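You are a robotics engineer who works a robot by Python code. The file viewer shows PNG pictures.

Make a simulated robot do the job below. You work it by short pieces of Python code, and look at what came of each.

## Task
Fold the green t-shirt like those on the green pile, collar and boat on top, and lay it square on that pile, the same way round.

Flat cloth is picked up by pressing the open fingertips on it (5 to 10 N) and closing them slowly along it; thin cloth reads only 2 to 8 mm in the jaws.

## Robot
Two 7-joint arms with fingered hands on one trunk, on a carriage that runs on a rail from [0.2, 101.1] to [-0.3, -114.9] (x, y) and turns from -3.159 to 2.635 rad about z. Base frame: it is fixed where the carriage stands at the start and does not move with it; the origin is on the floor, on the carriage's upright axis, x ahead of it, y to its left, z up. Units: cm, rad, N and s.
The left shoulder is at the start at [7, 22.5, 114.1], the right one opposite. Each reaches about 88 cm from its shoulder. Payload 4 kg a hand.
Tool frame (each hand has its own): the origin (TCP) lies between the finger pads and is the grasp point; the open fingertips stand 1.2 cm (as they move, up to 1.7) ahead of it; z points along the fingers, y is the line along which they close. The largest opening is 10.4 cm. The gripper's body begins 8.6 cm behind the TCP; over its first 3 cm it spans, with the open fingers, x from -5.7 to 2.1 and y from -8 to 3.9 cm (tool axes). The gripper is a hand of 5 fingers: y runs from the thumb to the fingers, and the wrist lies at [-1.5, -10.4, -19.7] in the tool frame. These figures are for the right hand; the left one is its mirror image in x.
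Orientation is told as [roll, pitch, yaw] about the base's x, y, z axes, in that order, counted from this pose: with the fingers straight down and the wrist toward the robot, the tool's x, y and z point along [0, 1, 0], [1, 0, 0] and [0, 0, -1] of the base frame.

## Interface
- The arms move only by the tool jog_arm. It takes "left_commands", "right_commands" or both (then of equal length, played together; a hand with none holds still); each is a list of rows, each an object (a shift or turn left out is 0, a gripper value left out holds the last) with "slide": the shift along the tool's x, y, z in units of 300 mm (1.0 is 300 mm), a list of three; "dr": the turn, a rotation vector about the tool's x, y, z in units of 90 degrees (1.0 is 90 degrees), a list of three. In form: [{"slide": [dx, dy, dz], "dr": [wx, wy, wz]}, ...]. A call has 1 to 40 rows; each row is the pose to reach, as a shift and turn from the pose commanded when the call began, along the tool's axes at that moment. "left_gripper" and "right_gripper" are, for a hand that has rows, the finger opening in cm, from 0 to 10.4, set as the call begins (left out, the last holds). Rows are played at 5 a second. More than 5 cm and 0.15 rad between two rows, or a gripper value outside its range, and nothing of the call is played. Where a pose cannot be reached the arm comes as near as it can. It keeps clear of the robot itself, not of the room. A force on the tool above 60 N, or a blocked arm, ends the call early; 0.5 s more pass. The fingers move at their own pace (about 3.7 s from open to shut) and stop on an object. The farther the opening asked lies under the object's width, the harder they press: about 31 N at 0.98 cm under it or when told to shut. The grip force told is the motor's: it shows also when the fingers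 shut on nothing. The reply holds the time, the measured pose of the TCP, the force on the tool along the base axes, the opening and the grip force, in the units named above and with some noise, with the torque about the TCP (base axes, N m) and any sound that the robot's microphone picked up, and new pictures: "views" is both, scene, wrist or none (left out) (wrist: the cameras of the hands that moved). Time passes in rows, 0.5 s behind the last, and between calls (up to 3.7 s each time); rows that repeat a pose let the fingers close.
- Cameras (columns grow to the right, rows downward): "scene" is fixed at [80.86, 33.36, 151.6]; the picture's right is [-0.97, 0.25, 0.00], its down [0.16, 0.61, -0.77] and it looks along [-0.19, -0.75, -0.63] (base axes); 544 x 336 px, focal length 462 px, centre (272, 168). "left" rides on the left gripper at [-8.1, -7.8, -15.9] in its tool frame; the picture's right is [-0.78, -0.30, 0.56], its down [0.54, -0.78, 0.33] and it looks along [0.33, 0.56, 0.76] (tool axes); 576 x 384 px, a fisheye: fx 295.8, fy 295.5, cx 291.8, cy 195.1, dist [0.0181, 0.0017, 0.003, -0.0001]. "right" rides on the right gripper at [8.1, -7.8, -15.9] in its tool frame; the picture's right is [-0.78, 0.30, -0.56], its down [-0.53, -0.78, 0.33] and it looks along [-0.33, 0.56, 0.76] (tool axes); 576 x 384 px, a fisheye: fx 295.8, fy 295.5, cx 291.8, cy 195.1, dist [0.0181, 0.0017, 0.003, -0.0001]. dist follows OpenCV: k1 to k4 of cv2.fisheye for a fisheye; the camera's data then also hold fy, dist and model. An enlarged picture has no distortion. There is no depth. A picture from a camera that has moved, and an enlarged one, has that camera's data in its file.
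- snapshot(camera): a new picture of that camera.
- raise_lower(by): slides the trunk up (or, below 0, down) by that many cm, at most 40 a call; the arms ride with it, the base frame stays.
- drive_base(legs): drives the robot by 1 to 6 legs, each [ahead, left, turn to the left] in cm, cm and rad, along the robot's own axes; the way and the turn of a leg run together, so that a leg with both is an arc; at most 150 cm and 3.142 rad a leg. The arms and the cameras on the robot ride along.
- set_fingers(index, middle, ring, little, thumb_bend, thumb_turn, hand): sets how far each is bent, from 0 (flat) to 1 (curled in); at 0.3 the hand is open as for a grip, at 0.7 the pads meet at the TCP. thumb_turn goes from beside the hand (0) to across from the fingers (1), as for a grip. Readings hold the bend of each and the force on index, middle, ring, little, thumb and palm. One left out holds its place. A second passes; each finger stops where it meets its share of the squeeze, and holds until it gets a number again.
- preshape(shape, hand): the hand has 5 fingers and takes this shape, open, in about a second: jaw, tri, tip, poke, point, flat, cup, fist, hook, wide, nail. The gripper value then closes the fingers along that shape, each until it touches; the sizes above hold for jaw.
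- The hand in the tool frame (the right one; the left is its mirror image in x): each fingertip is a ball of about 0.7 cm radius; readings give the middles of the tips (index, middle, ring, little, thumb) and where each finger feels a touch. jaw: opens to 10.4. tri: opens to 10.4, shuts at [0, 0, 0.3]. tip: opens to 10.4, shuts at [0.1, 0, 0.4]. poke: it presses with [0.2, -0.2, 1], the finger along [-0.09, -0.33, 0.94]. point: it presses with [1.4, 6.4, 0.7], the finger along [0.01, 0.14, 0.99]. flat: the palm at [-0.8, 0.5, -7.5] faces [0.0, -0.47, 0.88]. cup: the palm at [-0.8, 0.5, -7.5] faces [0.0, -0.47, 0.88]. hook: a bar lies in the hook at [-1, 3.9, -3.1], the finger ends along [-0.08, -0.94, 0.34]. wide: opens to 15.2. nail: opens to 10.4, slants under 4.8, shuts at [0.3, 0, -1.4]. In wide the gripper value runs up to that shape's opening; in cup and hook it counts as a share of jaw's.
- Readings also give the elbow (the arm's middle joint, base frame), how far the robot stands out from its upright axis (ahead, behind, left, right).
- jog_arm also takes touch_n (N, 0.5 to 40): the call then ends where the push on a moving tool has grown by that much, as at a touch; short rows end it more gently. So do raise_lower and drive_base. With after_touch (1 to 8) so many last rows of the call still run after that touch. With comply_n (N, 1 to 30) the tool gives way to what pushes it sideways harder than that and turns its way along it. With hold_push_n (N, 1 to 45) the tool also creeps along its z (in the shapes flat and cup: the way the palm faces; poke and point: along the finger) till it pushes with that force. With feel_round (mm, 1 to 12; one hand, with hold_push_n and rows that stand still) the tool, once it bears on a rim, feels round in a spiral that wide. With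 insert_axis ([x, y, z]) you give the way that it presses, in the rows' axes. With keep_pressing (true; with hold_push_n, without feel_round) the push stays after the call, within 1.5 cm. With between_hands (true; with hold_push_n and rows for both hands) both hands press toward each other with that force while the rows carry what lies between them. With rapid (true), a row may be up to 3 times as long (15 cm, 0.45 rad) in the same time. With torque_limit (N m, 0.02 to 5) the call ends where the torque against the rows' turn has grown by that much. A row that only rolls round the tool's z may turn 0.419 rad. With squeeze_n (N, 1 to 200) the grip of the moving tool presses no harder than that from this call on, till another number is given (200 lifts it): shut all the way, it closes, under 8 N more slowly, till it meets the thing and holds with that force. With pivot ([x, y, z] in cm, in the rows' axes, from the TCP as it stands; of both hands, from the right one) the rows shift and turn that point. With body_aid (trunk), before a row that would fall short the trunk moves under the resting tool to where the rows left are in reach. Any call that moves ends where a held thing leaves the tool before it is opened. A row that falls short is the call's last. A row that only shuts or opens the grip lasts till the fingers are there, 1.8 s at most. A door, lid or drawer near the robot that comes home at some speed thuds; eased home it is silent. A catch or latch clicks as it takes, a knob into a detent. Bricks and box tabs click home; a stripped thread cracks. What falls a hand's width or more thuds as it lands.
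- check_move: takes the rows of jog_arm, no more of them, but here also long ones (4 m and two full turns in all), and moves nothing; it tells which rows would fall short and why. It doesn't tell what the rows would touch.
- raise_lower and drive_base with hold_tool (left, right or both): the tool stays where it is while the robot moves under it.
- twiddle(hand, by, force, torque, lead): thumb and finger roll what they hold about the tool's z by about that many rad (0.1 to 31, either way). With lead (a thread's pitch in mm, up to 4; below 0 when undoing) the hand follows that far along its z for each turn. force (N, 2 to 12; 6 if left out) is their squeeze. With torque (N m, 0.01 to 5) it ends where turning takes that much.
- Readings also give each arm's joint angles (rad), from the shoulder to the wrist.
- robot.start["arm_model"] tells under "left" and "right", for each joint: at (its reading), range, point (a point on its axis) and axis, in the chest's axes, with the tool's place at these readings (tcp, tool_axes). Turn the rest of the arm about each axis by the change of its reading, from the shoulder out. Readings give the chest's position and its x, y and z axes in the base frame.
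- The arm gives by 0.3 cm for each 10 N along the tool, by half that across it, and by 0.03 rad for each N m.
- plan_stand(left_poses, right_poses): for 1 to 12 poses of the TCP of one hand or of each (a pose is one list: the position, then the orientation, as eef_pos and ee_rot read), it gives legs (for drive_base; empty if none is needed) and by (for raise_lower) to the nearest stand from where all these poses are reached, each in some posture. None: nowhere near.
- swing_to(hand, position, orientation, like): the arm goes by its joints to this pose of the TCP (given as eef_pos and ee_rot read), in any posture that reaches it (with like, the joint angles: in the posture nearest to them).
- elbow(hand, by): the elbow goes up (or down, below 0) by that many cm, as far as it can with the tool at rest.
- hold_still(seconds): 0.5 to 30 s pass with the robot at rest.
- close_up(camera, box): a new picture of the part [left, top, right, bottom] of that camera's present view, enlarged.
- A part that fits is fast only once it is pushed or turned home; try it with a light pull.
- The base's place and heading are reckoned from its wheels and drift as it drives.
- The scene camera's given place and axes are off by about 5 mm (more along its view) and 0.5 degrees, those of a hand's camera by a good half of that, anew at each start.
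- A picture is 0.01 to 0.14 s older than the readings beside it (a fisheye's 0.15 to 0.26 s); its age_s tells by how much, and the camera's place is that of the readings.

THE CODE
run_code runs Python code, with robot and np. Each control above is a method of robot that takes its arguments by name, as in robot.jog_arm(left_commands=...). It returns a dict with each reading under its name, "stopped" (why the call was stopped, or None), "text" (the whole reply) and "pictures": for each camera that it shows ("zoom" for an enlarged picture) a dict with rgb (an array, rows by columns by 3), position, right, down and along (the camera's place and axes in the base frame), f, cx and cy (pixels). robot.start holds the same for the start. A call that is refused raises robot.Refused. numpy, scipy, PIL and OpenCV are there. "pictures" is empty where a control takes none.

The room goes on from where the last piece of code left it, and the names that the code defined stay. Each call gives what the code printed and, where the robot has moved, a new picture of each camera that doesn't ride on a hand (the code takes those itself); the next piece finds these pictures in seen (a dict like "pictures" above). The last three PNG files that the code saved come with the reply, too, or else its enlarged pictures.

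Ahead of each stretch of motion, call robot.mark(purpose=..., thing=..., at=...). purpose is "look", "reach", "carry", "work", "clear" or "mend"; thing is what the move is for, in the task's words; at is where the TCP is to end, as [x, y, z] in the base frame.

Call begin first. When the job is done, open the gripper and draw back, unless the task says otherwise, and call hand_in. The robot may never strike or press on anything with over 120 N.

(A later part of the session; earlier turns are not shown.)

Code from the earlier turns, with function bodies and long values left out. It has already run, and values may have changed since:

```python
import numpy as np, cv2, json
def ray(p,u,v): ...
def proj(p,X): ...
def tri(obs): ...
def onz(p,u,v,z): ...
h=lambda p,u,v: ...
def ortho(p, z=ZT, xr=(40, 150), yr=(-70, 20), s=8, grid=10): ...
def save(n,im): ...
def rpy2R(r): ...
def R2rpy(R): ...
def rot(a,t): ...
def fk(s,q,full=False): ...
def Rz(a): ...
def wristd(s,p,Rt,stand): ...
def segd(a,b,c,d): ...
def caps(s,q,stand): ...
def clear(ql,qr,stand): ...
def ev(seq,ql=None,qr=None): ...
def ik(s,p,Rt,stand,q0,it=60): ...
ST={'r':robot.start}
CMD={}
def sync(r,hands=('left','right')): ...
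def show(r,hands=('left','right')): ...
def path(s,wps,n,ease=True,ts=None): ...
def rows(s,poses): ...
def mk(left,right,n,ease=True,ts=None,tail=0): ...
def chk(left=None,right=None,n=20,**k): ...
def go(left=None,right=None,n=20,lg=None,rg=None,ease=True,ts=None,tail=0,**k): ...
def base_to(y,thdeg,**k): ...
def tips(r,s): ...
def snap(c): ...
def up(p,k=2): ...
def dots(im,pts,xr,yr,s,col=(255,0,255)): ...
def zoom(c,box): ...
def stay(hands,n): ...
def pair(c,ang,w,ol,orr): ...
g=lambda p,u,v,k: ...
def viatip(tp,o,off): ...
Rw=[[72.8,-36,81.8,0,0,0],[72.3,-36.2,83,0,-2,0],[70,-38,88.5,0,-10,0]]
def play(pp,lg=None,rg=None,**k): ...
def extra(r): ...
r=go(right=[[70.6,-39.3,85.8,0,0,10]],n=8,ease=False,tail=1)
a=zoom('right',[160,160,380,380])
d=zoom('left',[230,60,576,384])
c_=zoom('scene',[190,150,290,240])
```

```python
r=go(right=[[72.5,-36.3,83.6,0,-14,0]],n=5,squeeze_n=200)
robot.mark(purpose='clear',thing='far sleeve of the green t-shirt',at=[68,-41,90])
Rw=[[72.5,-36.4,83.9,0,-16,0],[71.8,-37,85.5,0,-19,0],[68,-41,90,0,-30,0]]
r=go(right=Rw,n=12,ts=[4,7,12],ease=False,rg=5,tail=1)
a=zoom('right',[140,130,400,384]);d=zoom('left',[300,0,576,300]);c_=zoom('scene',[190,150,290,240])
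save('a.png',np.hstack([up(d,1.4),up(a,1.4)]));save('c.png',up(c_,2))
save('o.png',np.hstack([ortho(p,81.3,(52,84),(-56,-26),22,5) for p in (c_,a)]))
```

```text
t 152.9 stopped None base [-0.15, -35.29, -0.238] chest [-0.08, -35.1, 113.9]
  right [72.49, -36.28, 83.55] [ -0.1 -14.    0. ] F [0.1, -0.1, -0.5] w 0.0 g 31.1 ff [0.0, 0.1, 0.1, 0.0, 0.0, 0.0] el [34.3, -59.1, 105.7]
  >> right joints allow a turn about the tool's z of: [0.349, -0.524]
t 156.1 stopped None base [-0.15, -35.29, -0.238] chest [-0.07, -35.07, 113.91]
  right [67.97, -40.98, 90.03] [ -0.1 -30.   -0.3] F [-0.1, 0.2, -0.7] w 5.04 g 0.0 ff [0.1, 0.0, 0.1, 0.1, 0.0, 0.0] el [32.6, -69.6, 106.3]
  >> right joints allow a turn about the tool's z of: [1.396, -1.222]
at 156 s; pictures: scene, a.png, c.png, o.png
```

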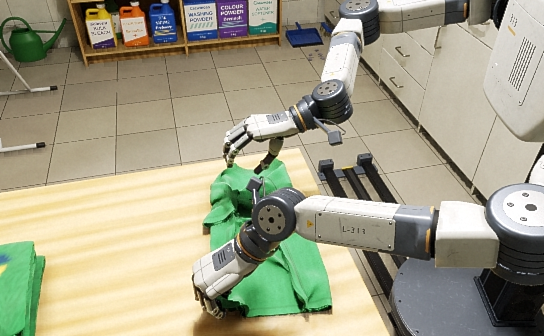

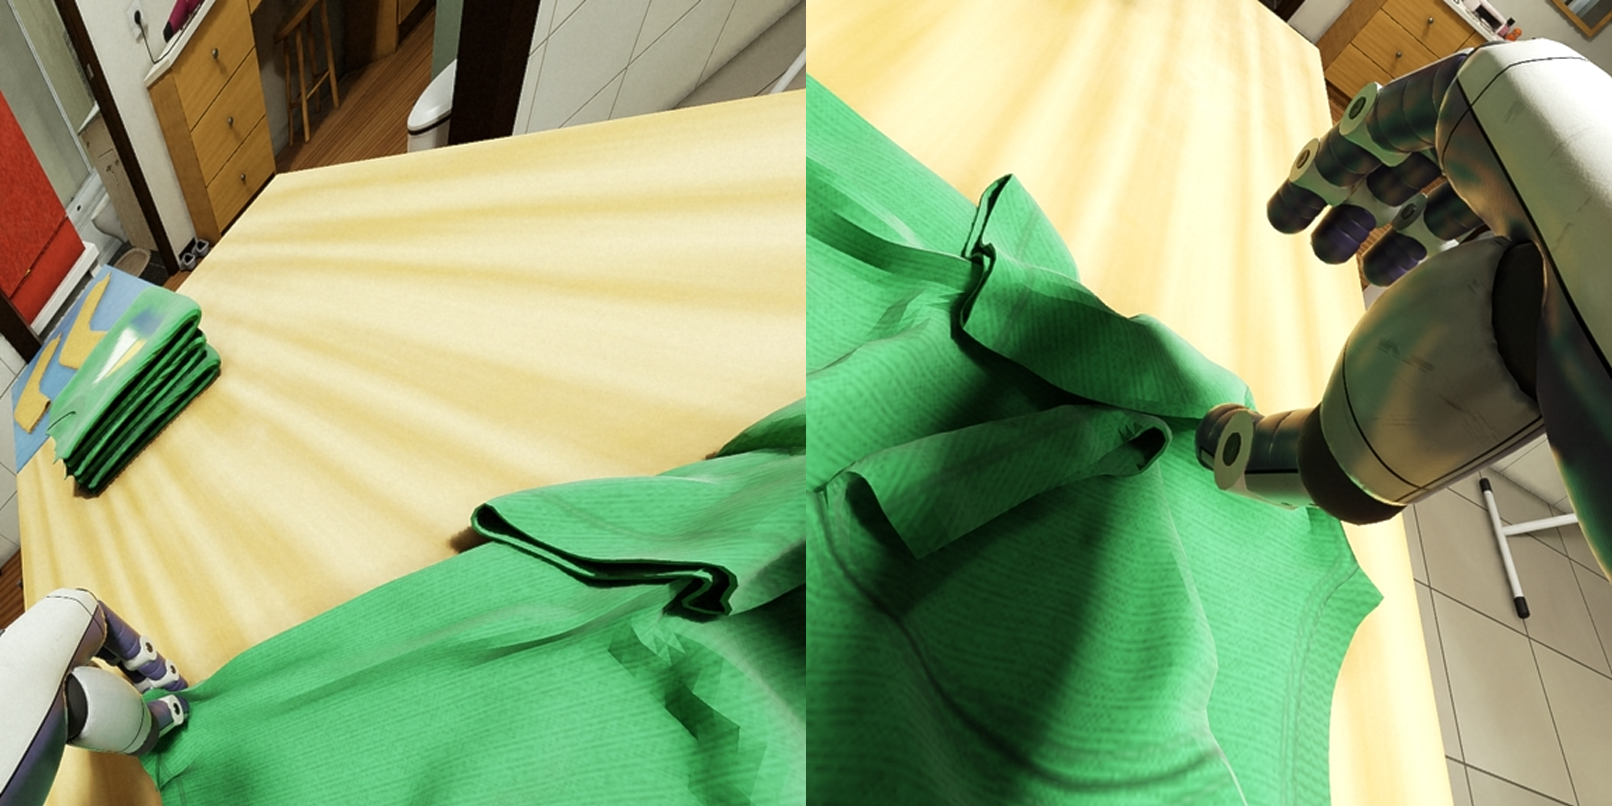

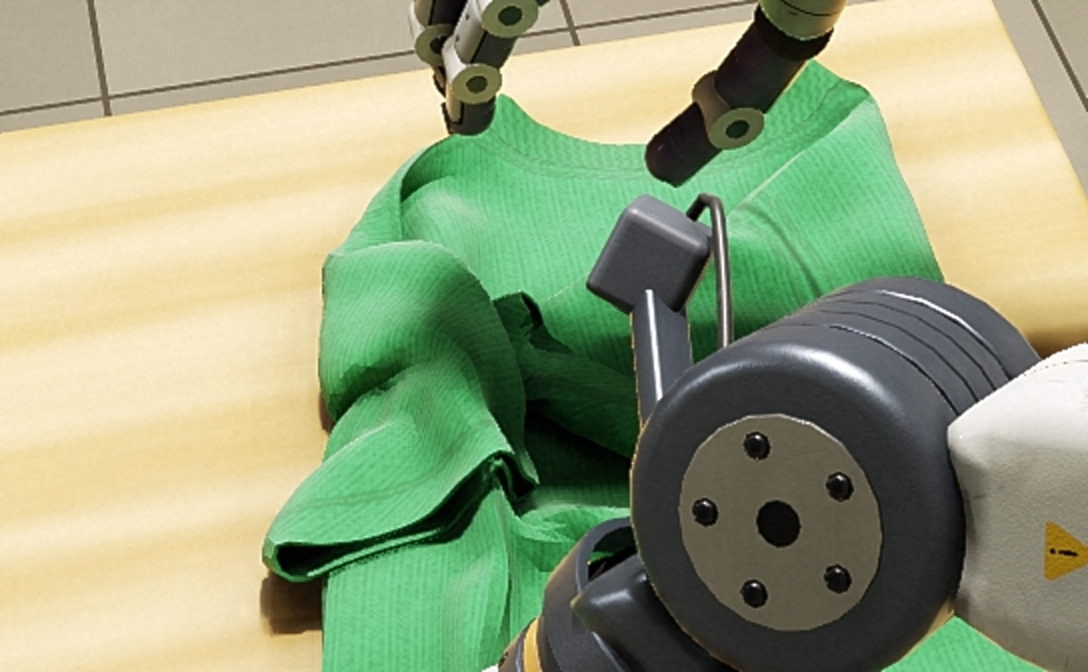

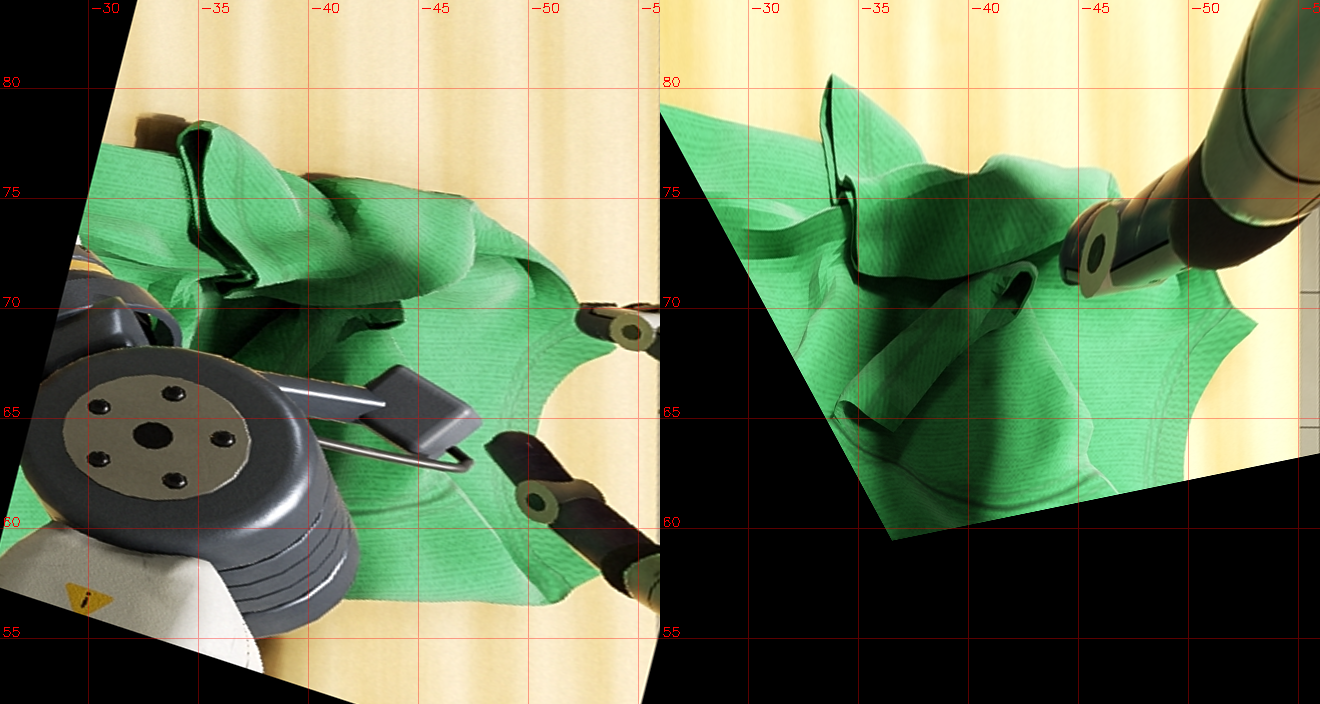

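```python
print('tip',tri([g(a,157,330,1.4),g(d,731,612,1.4),g(c_,537,480,2)]))
print('pleat top',tri([g(a,187,248,1.4),g(d,722,566,1.4),g(c_,497,452,2)]))
print('loop',tri([g(a,205,175,1.4),g(d,480,505,1.4),g(c_,265,545,2)]))
print('near cuff tip',tri([g(a,360,428,1.4),g(c_,522,295,2)]))
# edge points of the right view, followed along their rays into the scene view
im=up(c_,2).copy()
for (u,v) in [(195,358),(235,382),(275,399),(340,412)]:
    for z in (81.3,81.8,82.3,82.8,83.3):
        X=onz(*g(a,u,v,1.4),z);q=(proj(c_,X)+.5)*2
        cv2.circle(im,(int(q[0]),int(q[1])),2,(255,0,255) if z!=82.3 else (255,255,0),-1)
    print(onz(*g(a,u,v,1.4),82.3))
save('c.png',cv2.resize(im[220:560,380:680],None,fx=2.5,fy=2.5,interpolation=cv2.INTER_CUBIC))
e=zoom('right',[180,200,290,300]);save('e.png',(np.clip((up(e,1.6)/255.)**0.6,0,1)*255))
```

```text
tip (array([ 70.69, -34.94,  82.4 ]), [0.11, 0.13, 0.18])
pleat top (array([ 71.81, -34.25,  84.63]), [0.01, 0.08, 0.07])
loop (array([ 78.29, -33.78,  82.86]), [0.08, 0.23, 0.29])
near cuff tip (array([ 69.76, -41.74,  83.45]), [0.04, 0.04])
[ 70.34 -36.28  82.3 ]
[ 70.2  -37.71  82.3 ]
[ 70.31 -39.12  82.3 ]
[ 71.1  -41.47  82.3 ]
at 156 s; pictures: c.png, e.png
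```

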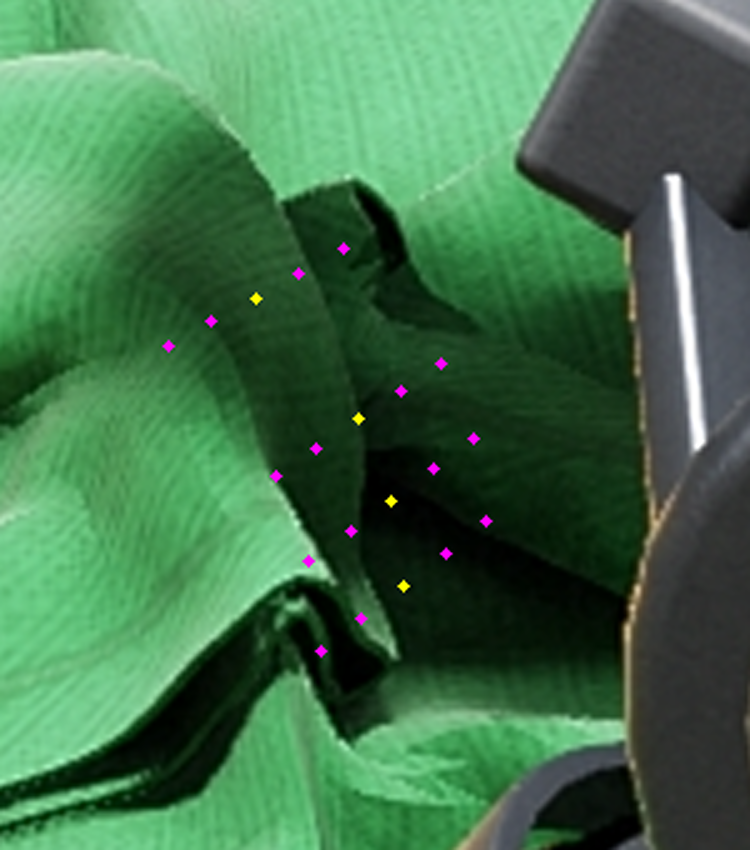

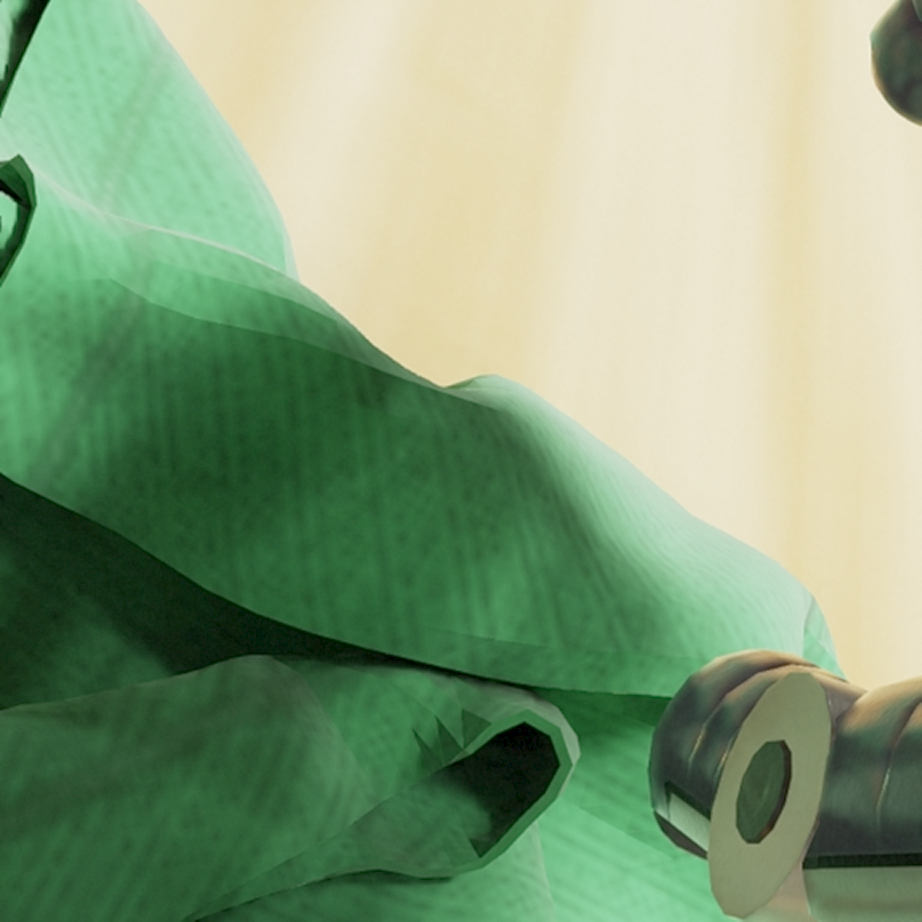

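```python
robot.mark(purpose='reach',thing='far sleeve of the green t-shirt',at=[74,-37,87])
T5=[0,-3.25,0.3];o=[0,-45,-8]
Rw=[viatip([68,-36.0,84.3],[0,-40,-6],T5),viatip([69,-36.1,81.75],o,T5),viatip([71.0,-36.4,81.7],o,T5),viatip([71.3,-36.5,83.4],o,T5),viatip([71.8,-36.6,85.0],o,T5)]
ts=[6,9,12,15,18]
c=chk(right=Rw,n=18,ts=ts)
if 'every row is in reach' in c['text']:
    r=go(right=Rw,n=18,ts=ts,tail=1)
    a=zoom('right',[190,180,370,360]);d=zoom('left',[440,120,576,260]);c_=zoom('scene',[190,150,290,240])
    save('a.png',(np.clip((np.hstack([up(d,1.4),up(a,1.4)])/255.)**0.7,0,1)*255));save('c.png',up(c_,2))
```

```text
right max step 1.49 cm 0.039 rad
every row is in reach
right fingertips at the last pose, as now bent (base frame): [[76.5, -36.6, 89.4], [76.2, -38.3, 89.4], [75.8, -40.0, 89.8], [74.9, -41.3, 90.8], [71.8, -36.6, 84.9]]
t 159.9 stopped None base [-0.15, -35.29, -0.238] chest [-0.08, -35.09, 114.01]
  right [73.84, -36.87, 87.47] [  0.1 -45.   -8.4] F [0.0, -0.3, -1.1] w 5.04 g 0.1 ff [0.0, 0.0, 0.0, 0.1, 0.1, 0.1] el [32.5, -59.5, 100.3]
  >> right joints allow a turn about the tool's z of: [0.349, -2.094]
at 160 s; pictures: scene, a.png, c.png
```

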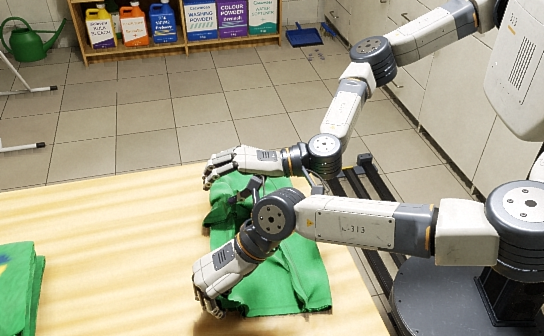

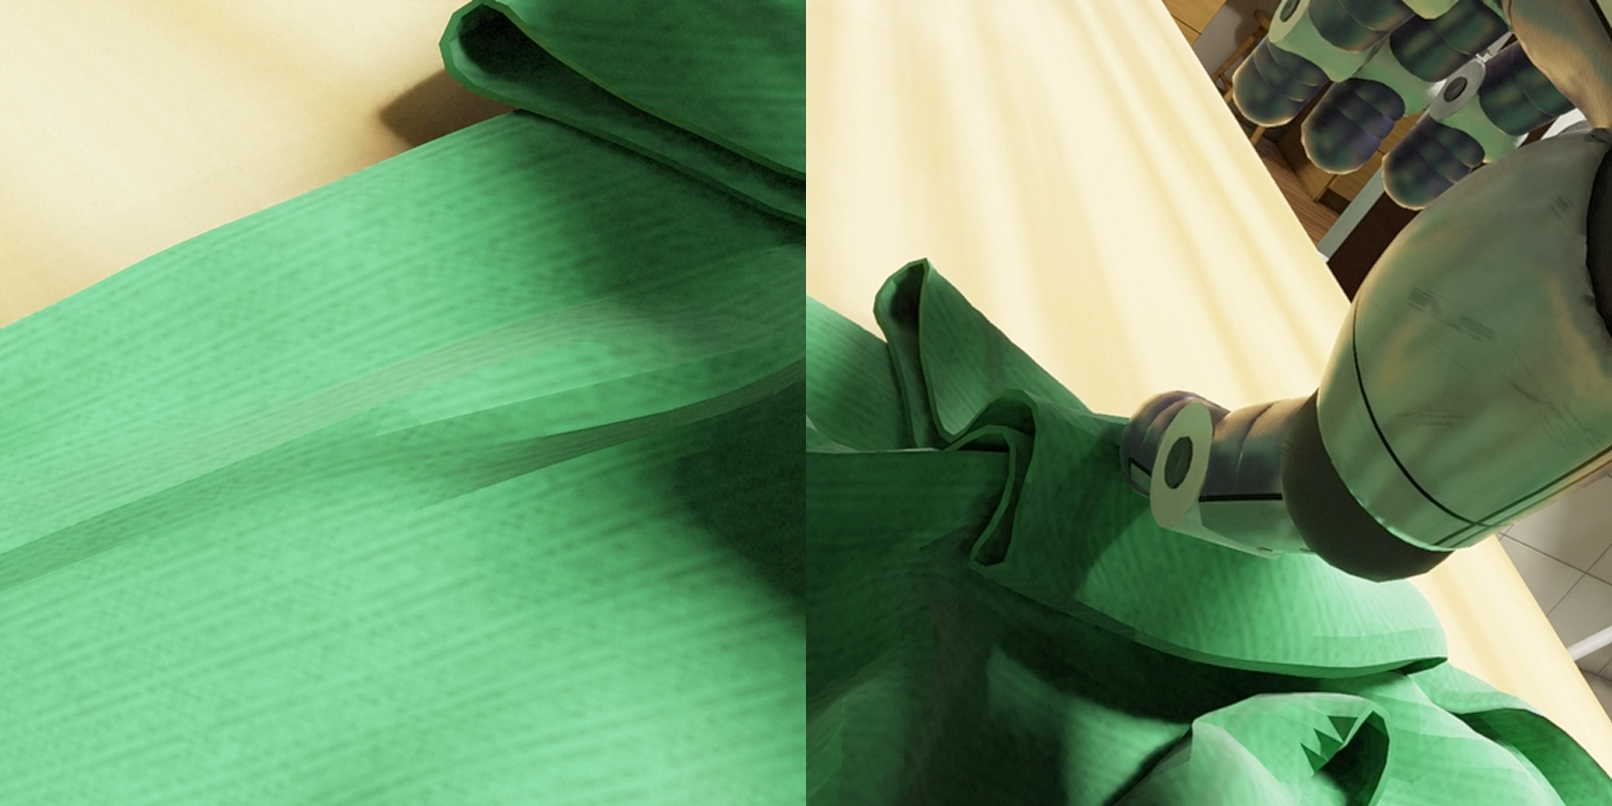

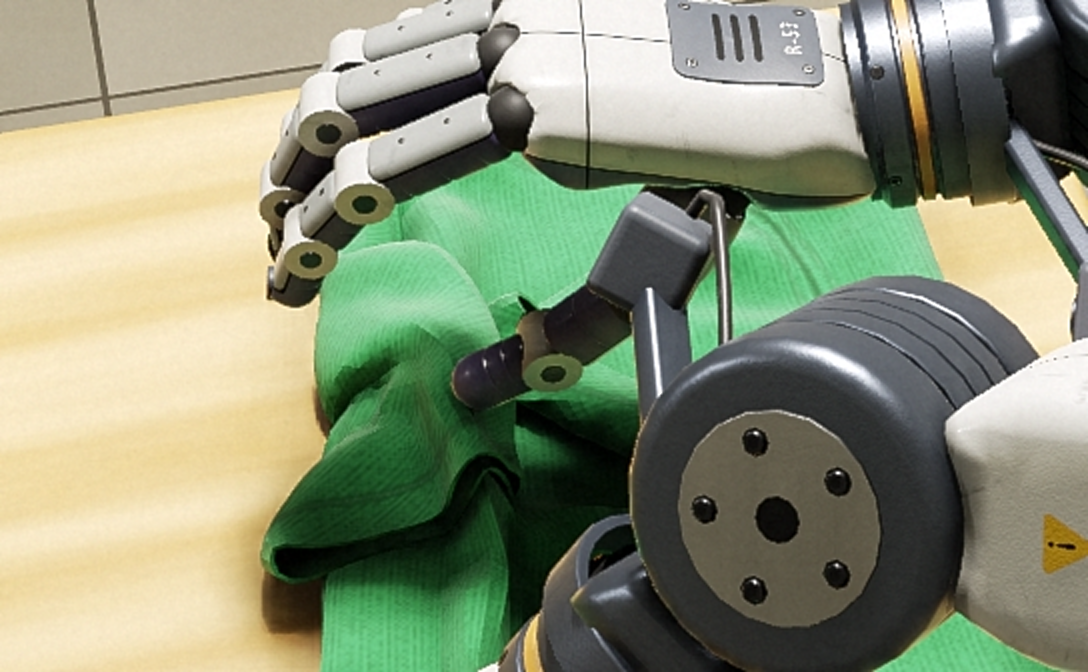

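```python
robot.mark(purpose='reach',thing='far sleeve of the green t-shirt',at=[71,-44,88])
o=[0,-42,42]
Rw=[viatip([70.3,-40,87],[0,-43,12],T5),viatip([68.5,-46,85.8],o,T5)]
c=chk(right=Rw,n=12)
if 'every row is in reach' in c['text']:
    r=go(right=Rw,n=12,tail=1)
    a=zoom('right',[150,170,380,384]);c_=zoom('scene',[190,150,290,240])
    save('a.png',(np.clip((up(a,1.8)/255.)**0.8,0,1)*255));save('c.png',up(c_,2))
```

```text
right max step 1.05 cm 0.089 rad
every row is in reach
right fingertips at the last pose, as now bent (base frame): [[71.7, -42.3, 90.0], [72.8, -43.5, 90.0], [73.8, -44.9, 90.4], [74.3, -46.5, 91.4], [68.4, -46.0, 85.7]]
t 162.8 stopped None base [-0.15, -35.29, -0.238] chest [-0.07, -35.09, 113.97]
  right [70.12, -44.47, 88.16] [ -0.3 -42.2  41.7] F [0.2, 0.8, -1.1] w 5.04 g 0.1 ff [0.0, 0.0, 0.1, 0.0, 0.0, 0.0] el [28.4, -75.6, 102.2]
  >> right joints allow a turn about the tool's z of: [3.316, -1.222]
at 163 s; pictures: scene, a.png, c.png
```

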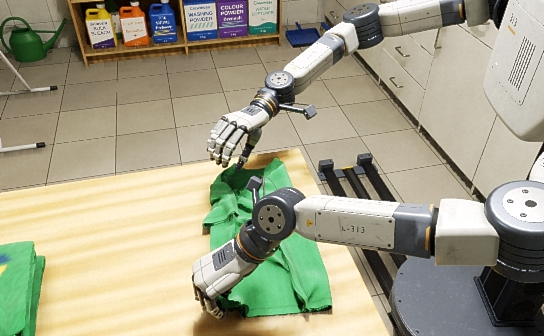

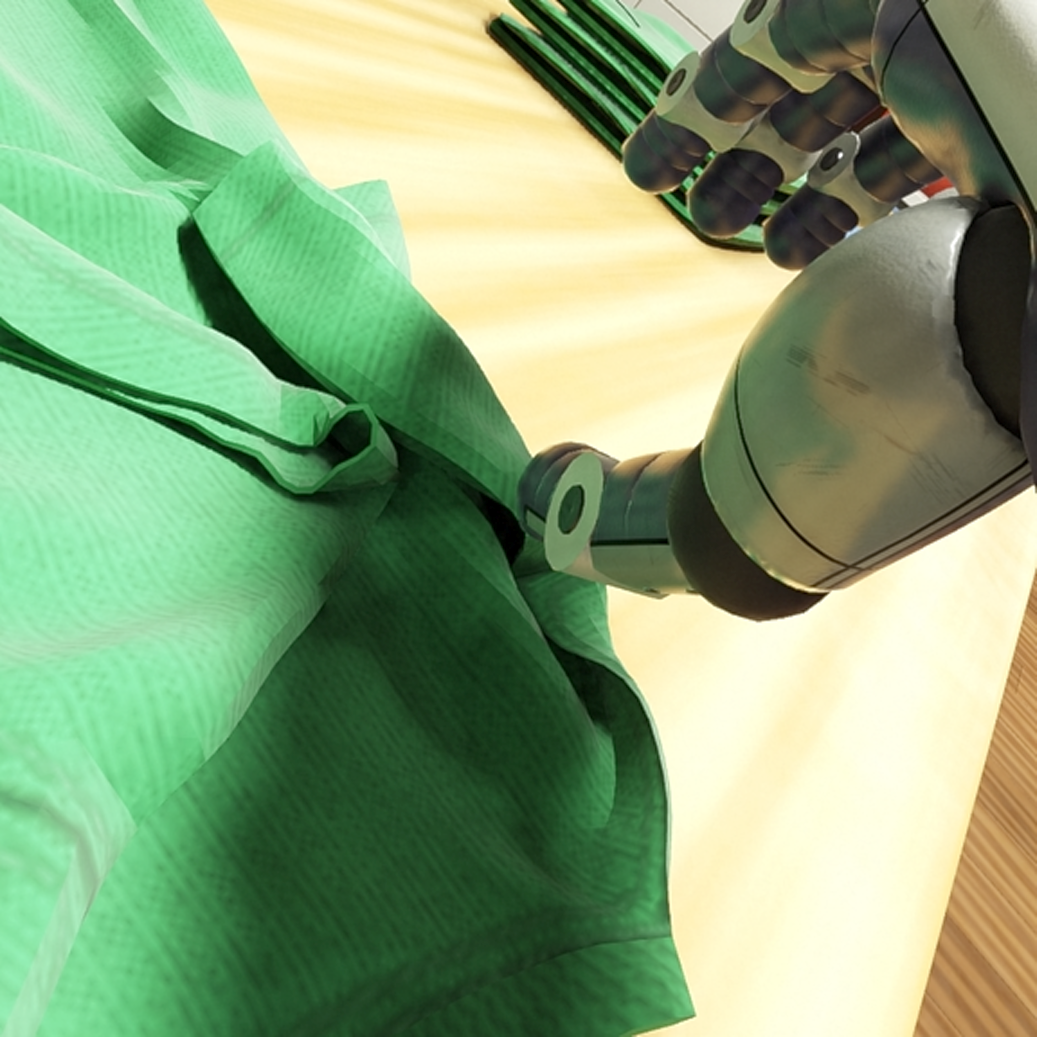

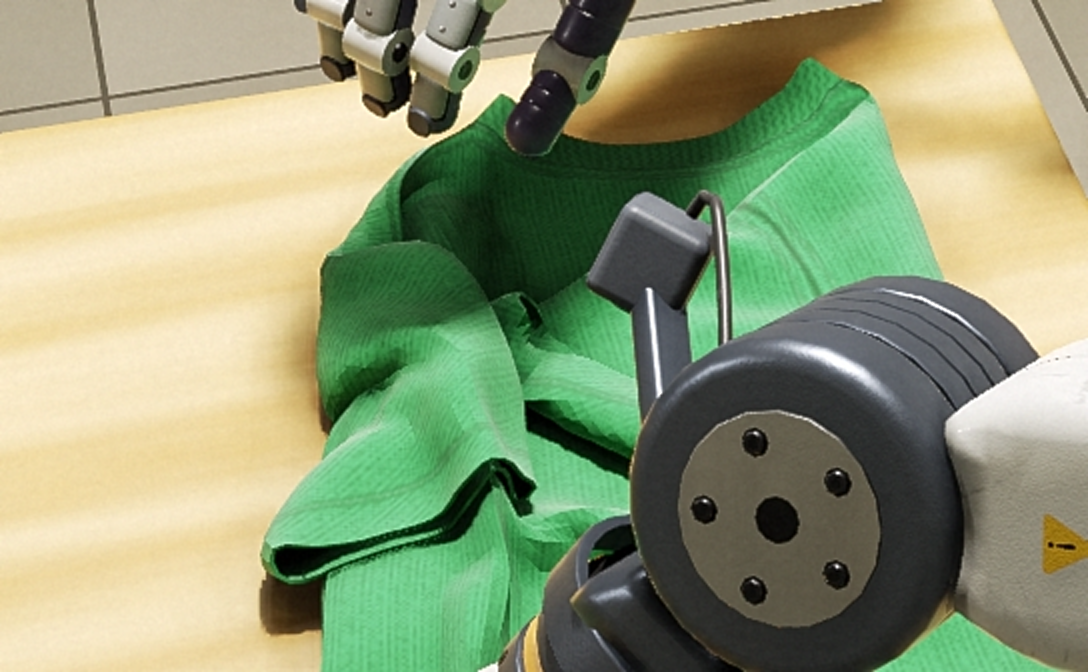

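```python
def curve3(pa,ptsa,ka,pb,ptsb,kb,zr=(80.5,88)):
    pb_=np.array(ptsb,float);t=np.linspace(0,1,30)[:,None]
    dense=np.vstack([p+(q-p)*t for p,q in zip(pb_,pb_[1:])])
    for u,v in ptsa:
        best=None
        for z in np.arange(zr[0],zr[1],0.05):
            X=onz(*g(pa,u,v,ka),z);q=(proj(pb,X)+.5)*kb-.5
            dd=np.linalg.norm(dense-q,axis=1).min()
            if best is None or dd<best[0]:best=(dd,X)
        print((u,v),best[1],round(best[0],1))
curve3(a,[(193,215),(250,305),(310,370),(400,432),(480,490),(520,520)],1.8,c_,[(533,482),(525,450),(523,400),(515,350),(500,315),(482,280),(462,257),(435,243),(400,241),(365,247),(330,255)],2)
```

```text
(193, 215) [ 70.47 -34.73  82.35] 16.9
(250, 305) [ 70.65 -37.21  81.95] 0.4
(310, 370) [ 70.31 -39.53  82.35] 1.1
(400, 432) [ 70.5  -41.88  82.95] 0.4
(480, 490) [ 70.99 -43.77  83.2 ] 0.5
(520, 520) [ 71.49 -44.64  83.15] 0.8
at 163 s; pictures: none, as the robot has not moved
```

```python
o=[0,-50,48]
Rw=[viatip([69.0,-46.3,82.3],[0,-48,46],T5),viatip([70.8,-44.2,81.9],o,T5),viatip([72.3,-42.6,82.1],o,T5),viatip([72.5,-42.4,83.5],o,T5)]
ts=[4,7,10,12.5]
c=chk(right=Rw,n=13,ts=ts)
if 'every row is in reach' in c['text']:
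    r=go(right=Rw,n=13,ts=ts,tail=1)
    a=zoom('right',[190,200,370,380]);c_=zoom('scene',[190,150,290,240])
    save('a.png',(np.clip((up(a,1.6)/255.)**0.8,0,1)*255));save('c.png',up(c_,2))
```

```text
right max step 1.28 cm 0.036 rad
every row is in reach
right fingertips at the last pose, as now bent (base frame): [[74.9, -38.8, 88.3], [76.1, -40.0, 88.3], [77.2, -41.3, 88.7], [77.8, -42.9, 89.6], [72.5, -42.4, 83.4]]
t 165.8 stopped None base [-0.15, -35.29, -0.238] chest [-0.08, -35.09, 113.94]
  right [73.7, -41.02, 86.16] [  0.  -49.8  47.7] F [0.4, 0.2, -1.4] w 5.04 g 0.1 ff [0.0, 0.0, 0.0, 0.1, 0.0, 0.1] el [30.0, -66.8, 97.5]
  >> right joints allow a turn about the tool's z of: [2.793, -0.349]
at 166 s; pictures: scene, a.png, c.png
```

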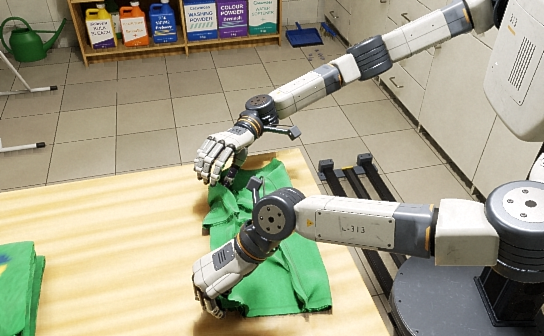

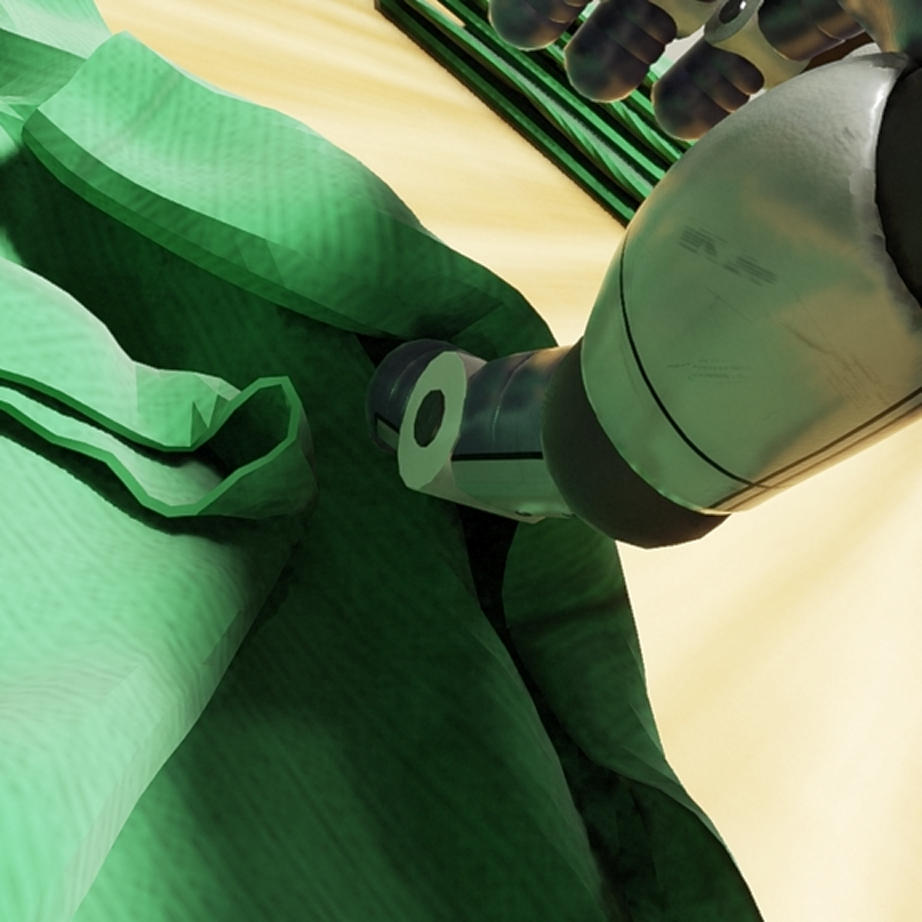

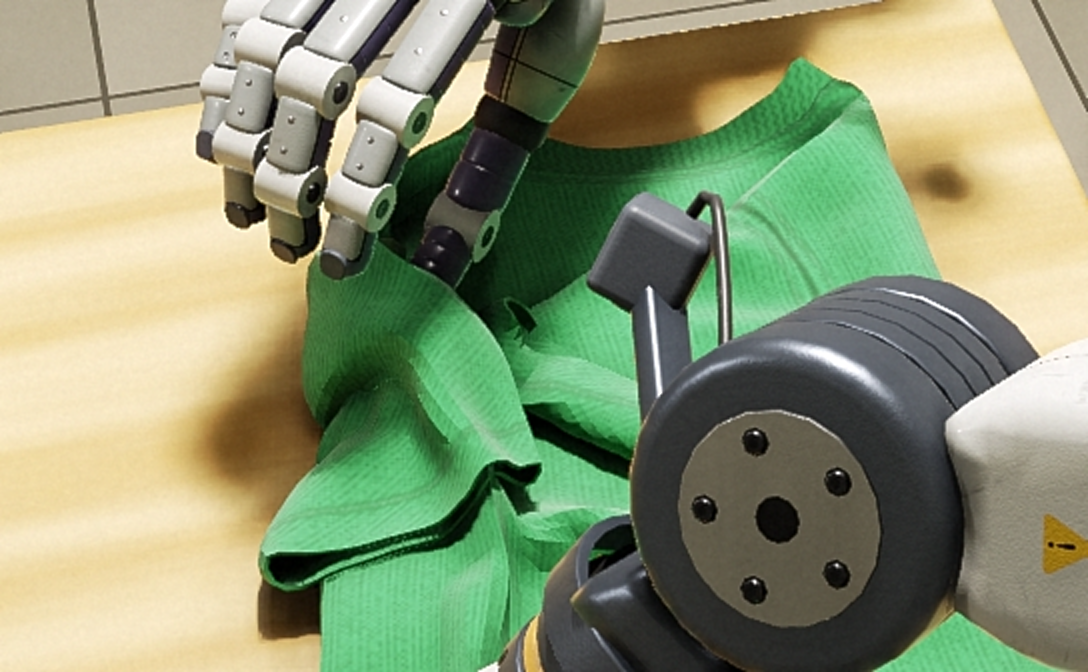

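```python
p0,Ra=CMD['right'];p1=p0+Ra@[0,-1.3,0.7]
r=go(right=[list(p1)],n=7,ease=False,tail=4,rg=0)
robot.mark(purpose='work',thing='fold the far side of the green t-shirt',at=[64,-44,85])
r=go(right=[[72.3,-43,88.3,0,-42,50]],n=5)
a=zoom('right',[120,170,370,384]);c_=zoom('scene',[190,150,290,240]);d=zoom('left',[300,0,576,300])
save('a.png',(np.clip((np.hstack([up(d,1.4),up(a,1.4)])/255.)**0.8,0,1)*255));save('c.png',up(c_,2))
```

```text
t 168.4 stopped None base [-0.15, -35.29, -0.238] chest [-0.08, -35.09, 113.94]
  right [73.56, -41.24, 84.74] [  0.  -49.8  47.7] F [0.1, 0.4, -0.8] w 0.0 g 30.7 ff [0.0, 0.1, 0.1, 0.0, 0.0, 0.0] el [29.8, -66.2, 97.0]
  >> left_mean force: [-0.62, -0.15, 0.2]
  >> right_mean force: [-0.07, 0.48, -0.7]
  >> right joints allow a turn about the tool's z of: [2.793, -0.349]
t 170.0 stopped None base [-0.15, -35.29, -0.238] chest [-0.09, -35.1, 113.94]
  right [72.32, -43.01, 88.23] [  0.  -42.   49.6] F [0.3, 0.9, -0.7] w 0.0 g 31.6 ff [0.1, 0.0, 0.0, 0.1, 0.0, 0.0] el [30.4, -71.2, 101.6]
  >> right joints allow a turn about the tool's z of: [2.793, -0.524]
at 170 s; pictures: scene, a.png, c.png
```

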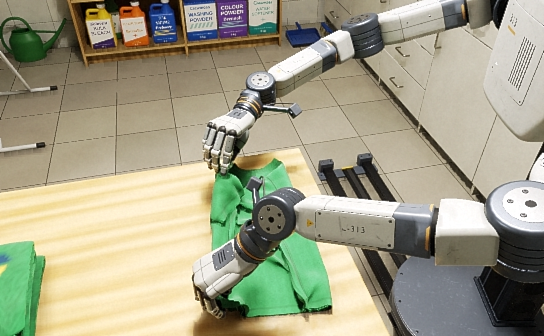

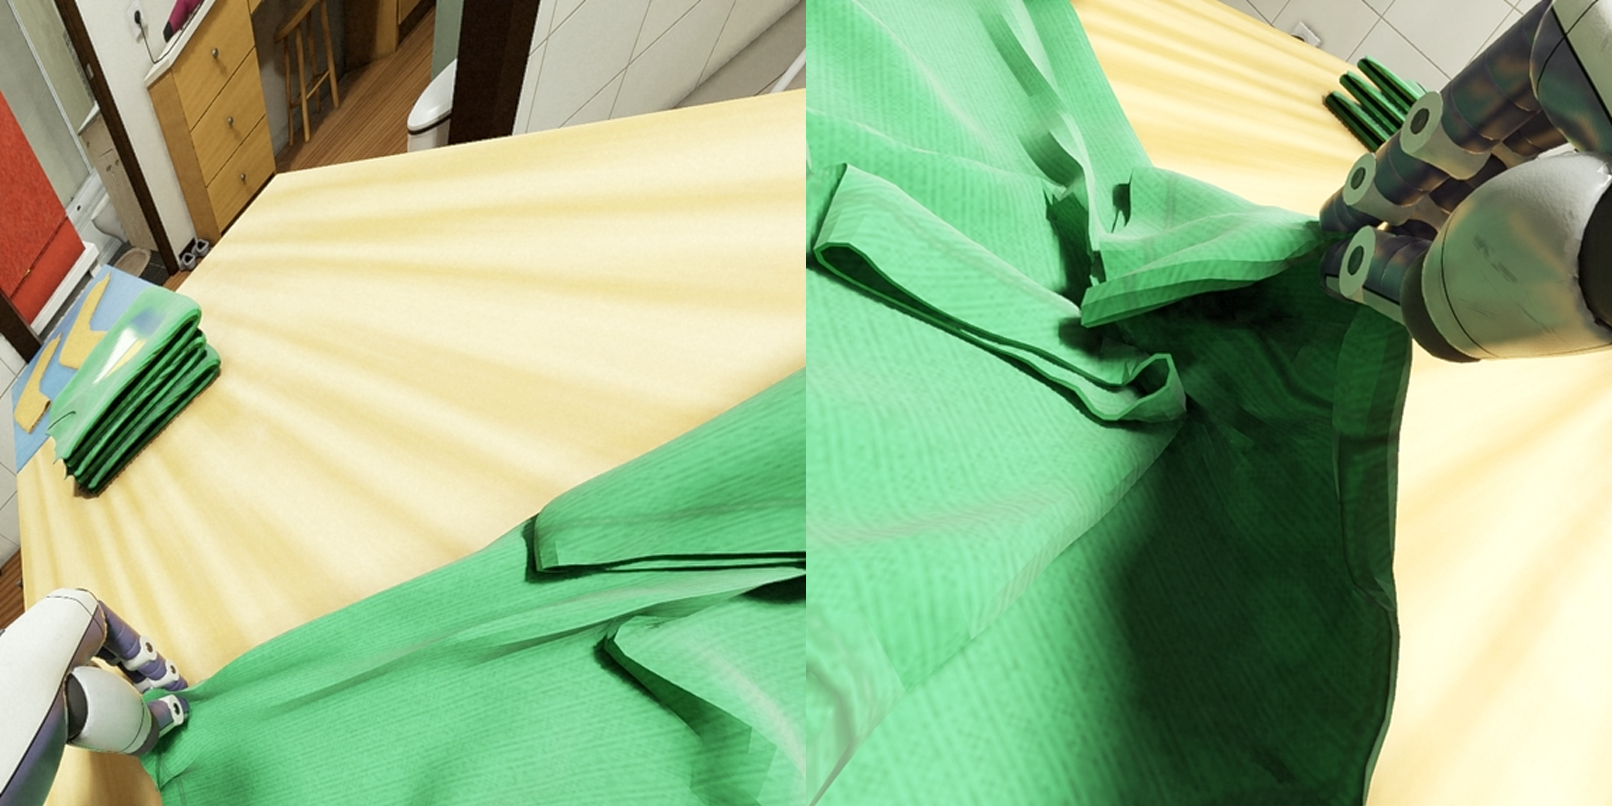

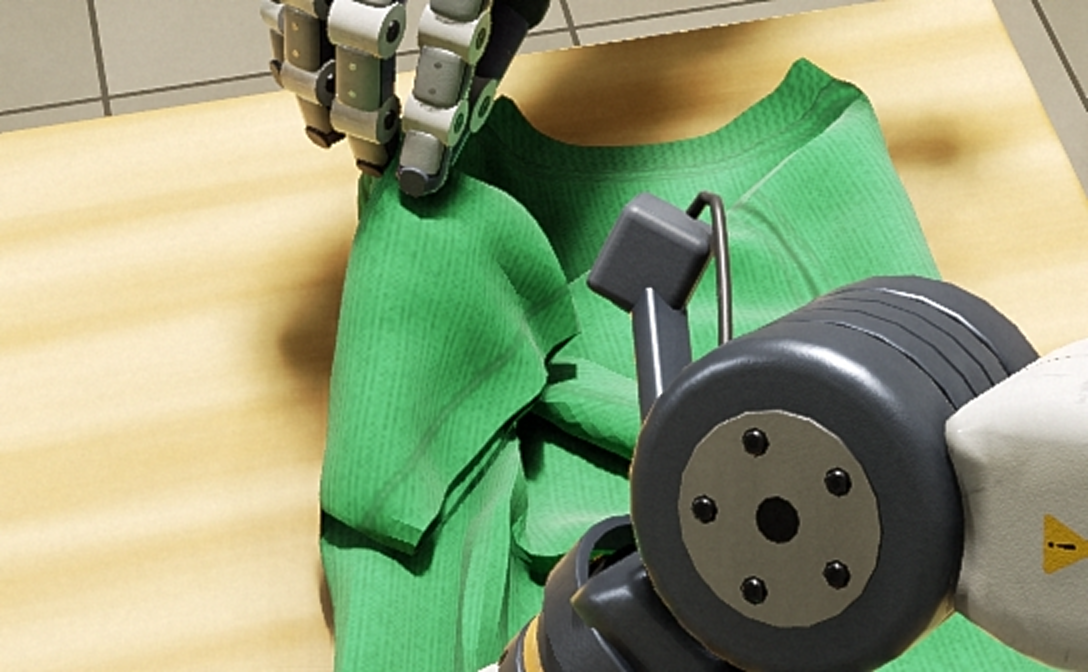

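```python
sync(ST['r'])
Lw=[[76.6,-15.4,85,0,4,0],[74,-15.4,85.6,0,10,0],[72,-15.4,84.8,0,16,0],[70.9,-15.4,83.7,0,20,0]]
Rw=[[75.5,-44.8,90.3,6,-38,50],[73,-45.2,90.6,12,-40,54],[69.5,-45.3,88.8,15,-45,58],[67,-45.3,86,12,-50,60]]
ts=[4,7,10.5,14]
c=chk(left=Lw,right=Rw,n=16,ts=ts)
if 'every row is in reach' in c['text']:
    r=go(left=Lw,right=Rw,n=16,ts=ts,tail=1)
    Rp=snap('right');Lp=snap('left')
    b=zoom('scene',[170,130,400,336]);save('b.png',up(b,2))
    save('w.png',np.hstack([up(Lp,1.4),up(Rp,1.4)]))
    save('o.png',np.hstack([ortho(p,81,(48,86),(-58,-4),10,5) for p in (b,Lp,Rp)]))
```

```text
left max step 1.03 cm 0.035 rad
right max step 1.33 cm 0.055 rad
right hand would fall short: row 7, 8 (row 7: the arm is stretched; short by 0.8 cm and 0.052 rad; another posture of the arm reaches the last pose; with body_aid the robot looks for a place from which the rows are in reach)
left fingertips at the last pose, as now bent (base frame): [[71.4, -16.1, 83.0], [71.1, -14.6, 83.2], [70.9, -12.7, 83.6], [71.5, -11.1, 84.8], [70.1, -15.6, 83.7]]
right fingertips at the last pose, as now bent (base frame): [[66.6, -44.3, 86.3], [68.0, -45.3, 85.9], [69.6, -46.2, 85.7], [70.8, -47.6, 86.4], [66.8, -45.3, 85.3]]
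at 170 s; pictures: scene
```

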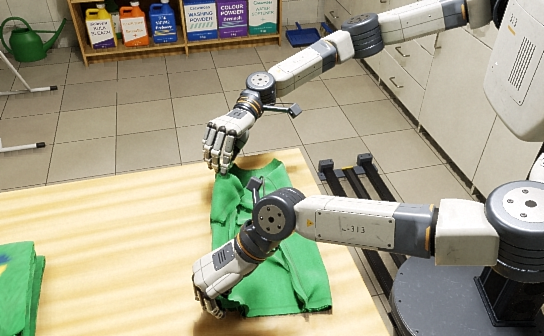

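```python
Rw=[[74.8,-44.8,90.3,2,-44,46],[72.5,-45.2,90.6,6,-45,48],[69.5,-45.3,88.8,10,-47,53],[67,-45.3,86,10,-50,58]]
c=chk(left=Lw,right=Rw,n=16,ts=ts)
if 'every row is in reach' in c['text']:
    r=go(left=Lw,right=Rw,n=16,ts=ts,tail=1)
    Rp=snap('right');Lp=snap('left')
    b=zoom('scene',[170,130,400,336]);save('b.png',up(b,2))
    save('w.png',np.hstack([up(Lp,1.4),up(Rp,1.4)]))
    save('o.png',np.hstack([ortho(p,81,(48,86),(-58,-4),10,5) for p in (b,Lp,Rp)]))
```

```text
left max step 1.03 cm 0.035 rad
right max step 1.16 cm 0.044 rad
every row is in reach
left fingertips at the last pose, as now bent (base frame): [[71.4, -16.1, 83.0], [71.1, -14.6, 83.2], [70.9, -12.7, 83.6], [71.5, -11.1, 84.8], [70.1, -15.6, 83.7]]
right fingertips at the last pose, as now bent (base frame): [[66.7, -44.3, 86.3], [68.0, -45.3, 85.9], [69.5, -46.4, 85.7], [70.6, -47.8, 86.5], [66.8, -45.3, 85.3]]
t 174.2 stopped None base [-0.15, -35.29, -0.238] chest [-0.08, -35.09, 113.94]
  left [70.94, -15.39, 83.67] [ 0.4 19.7  0.3] F [-0.5, -1.1, 0.9] w 0.0 g 31.2 ff [0.0, 0.0, 0.0, 0.0, 0.0, 0.0] el [40.9, 2.9, 110.3]
  right [66.96, -45.27, 86.0] [ 10.1 -49.8  58.2] F [0.5, 0.8, -0.6] w 0.0 g 31.3 ff [0.0, 0.0, 0.0, 0.0, 0.0, 0.0] el [29.3, -70.7, 98.8]
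  >> left joints allow a turn about the tool's z of: [1.222, -1.571]
  >> right joints allow a turn about the tool's z of: [1.92, -0.175]
at 174 s; pictures: scene, b.png, w.png, o.png
```

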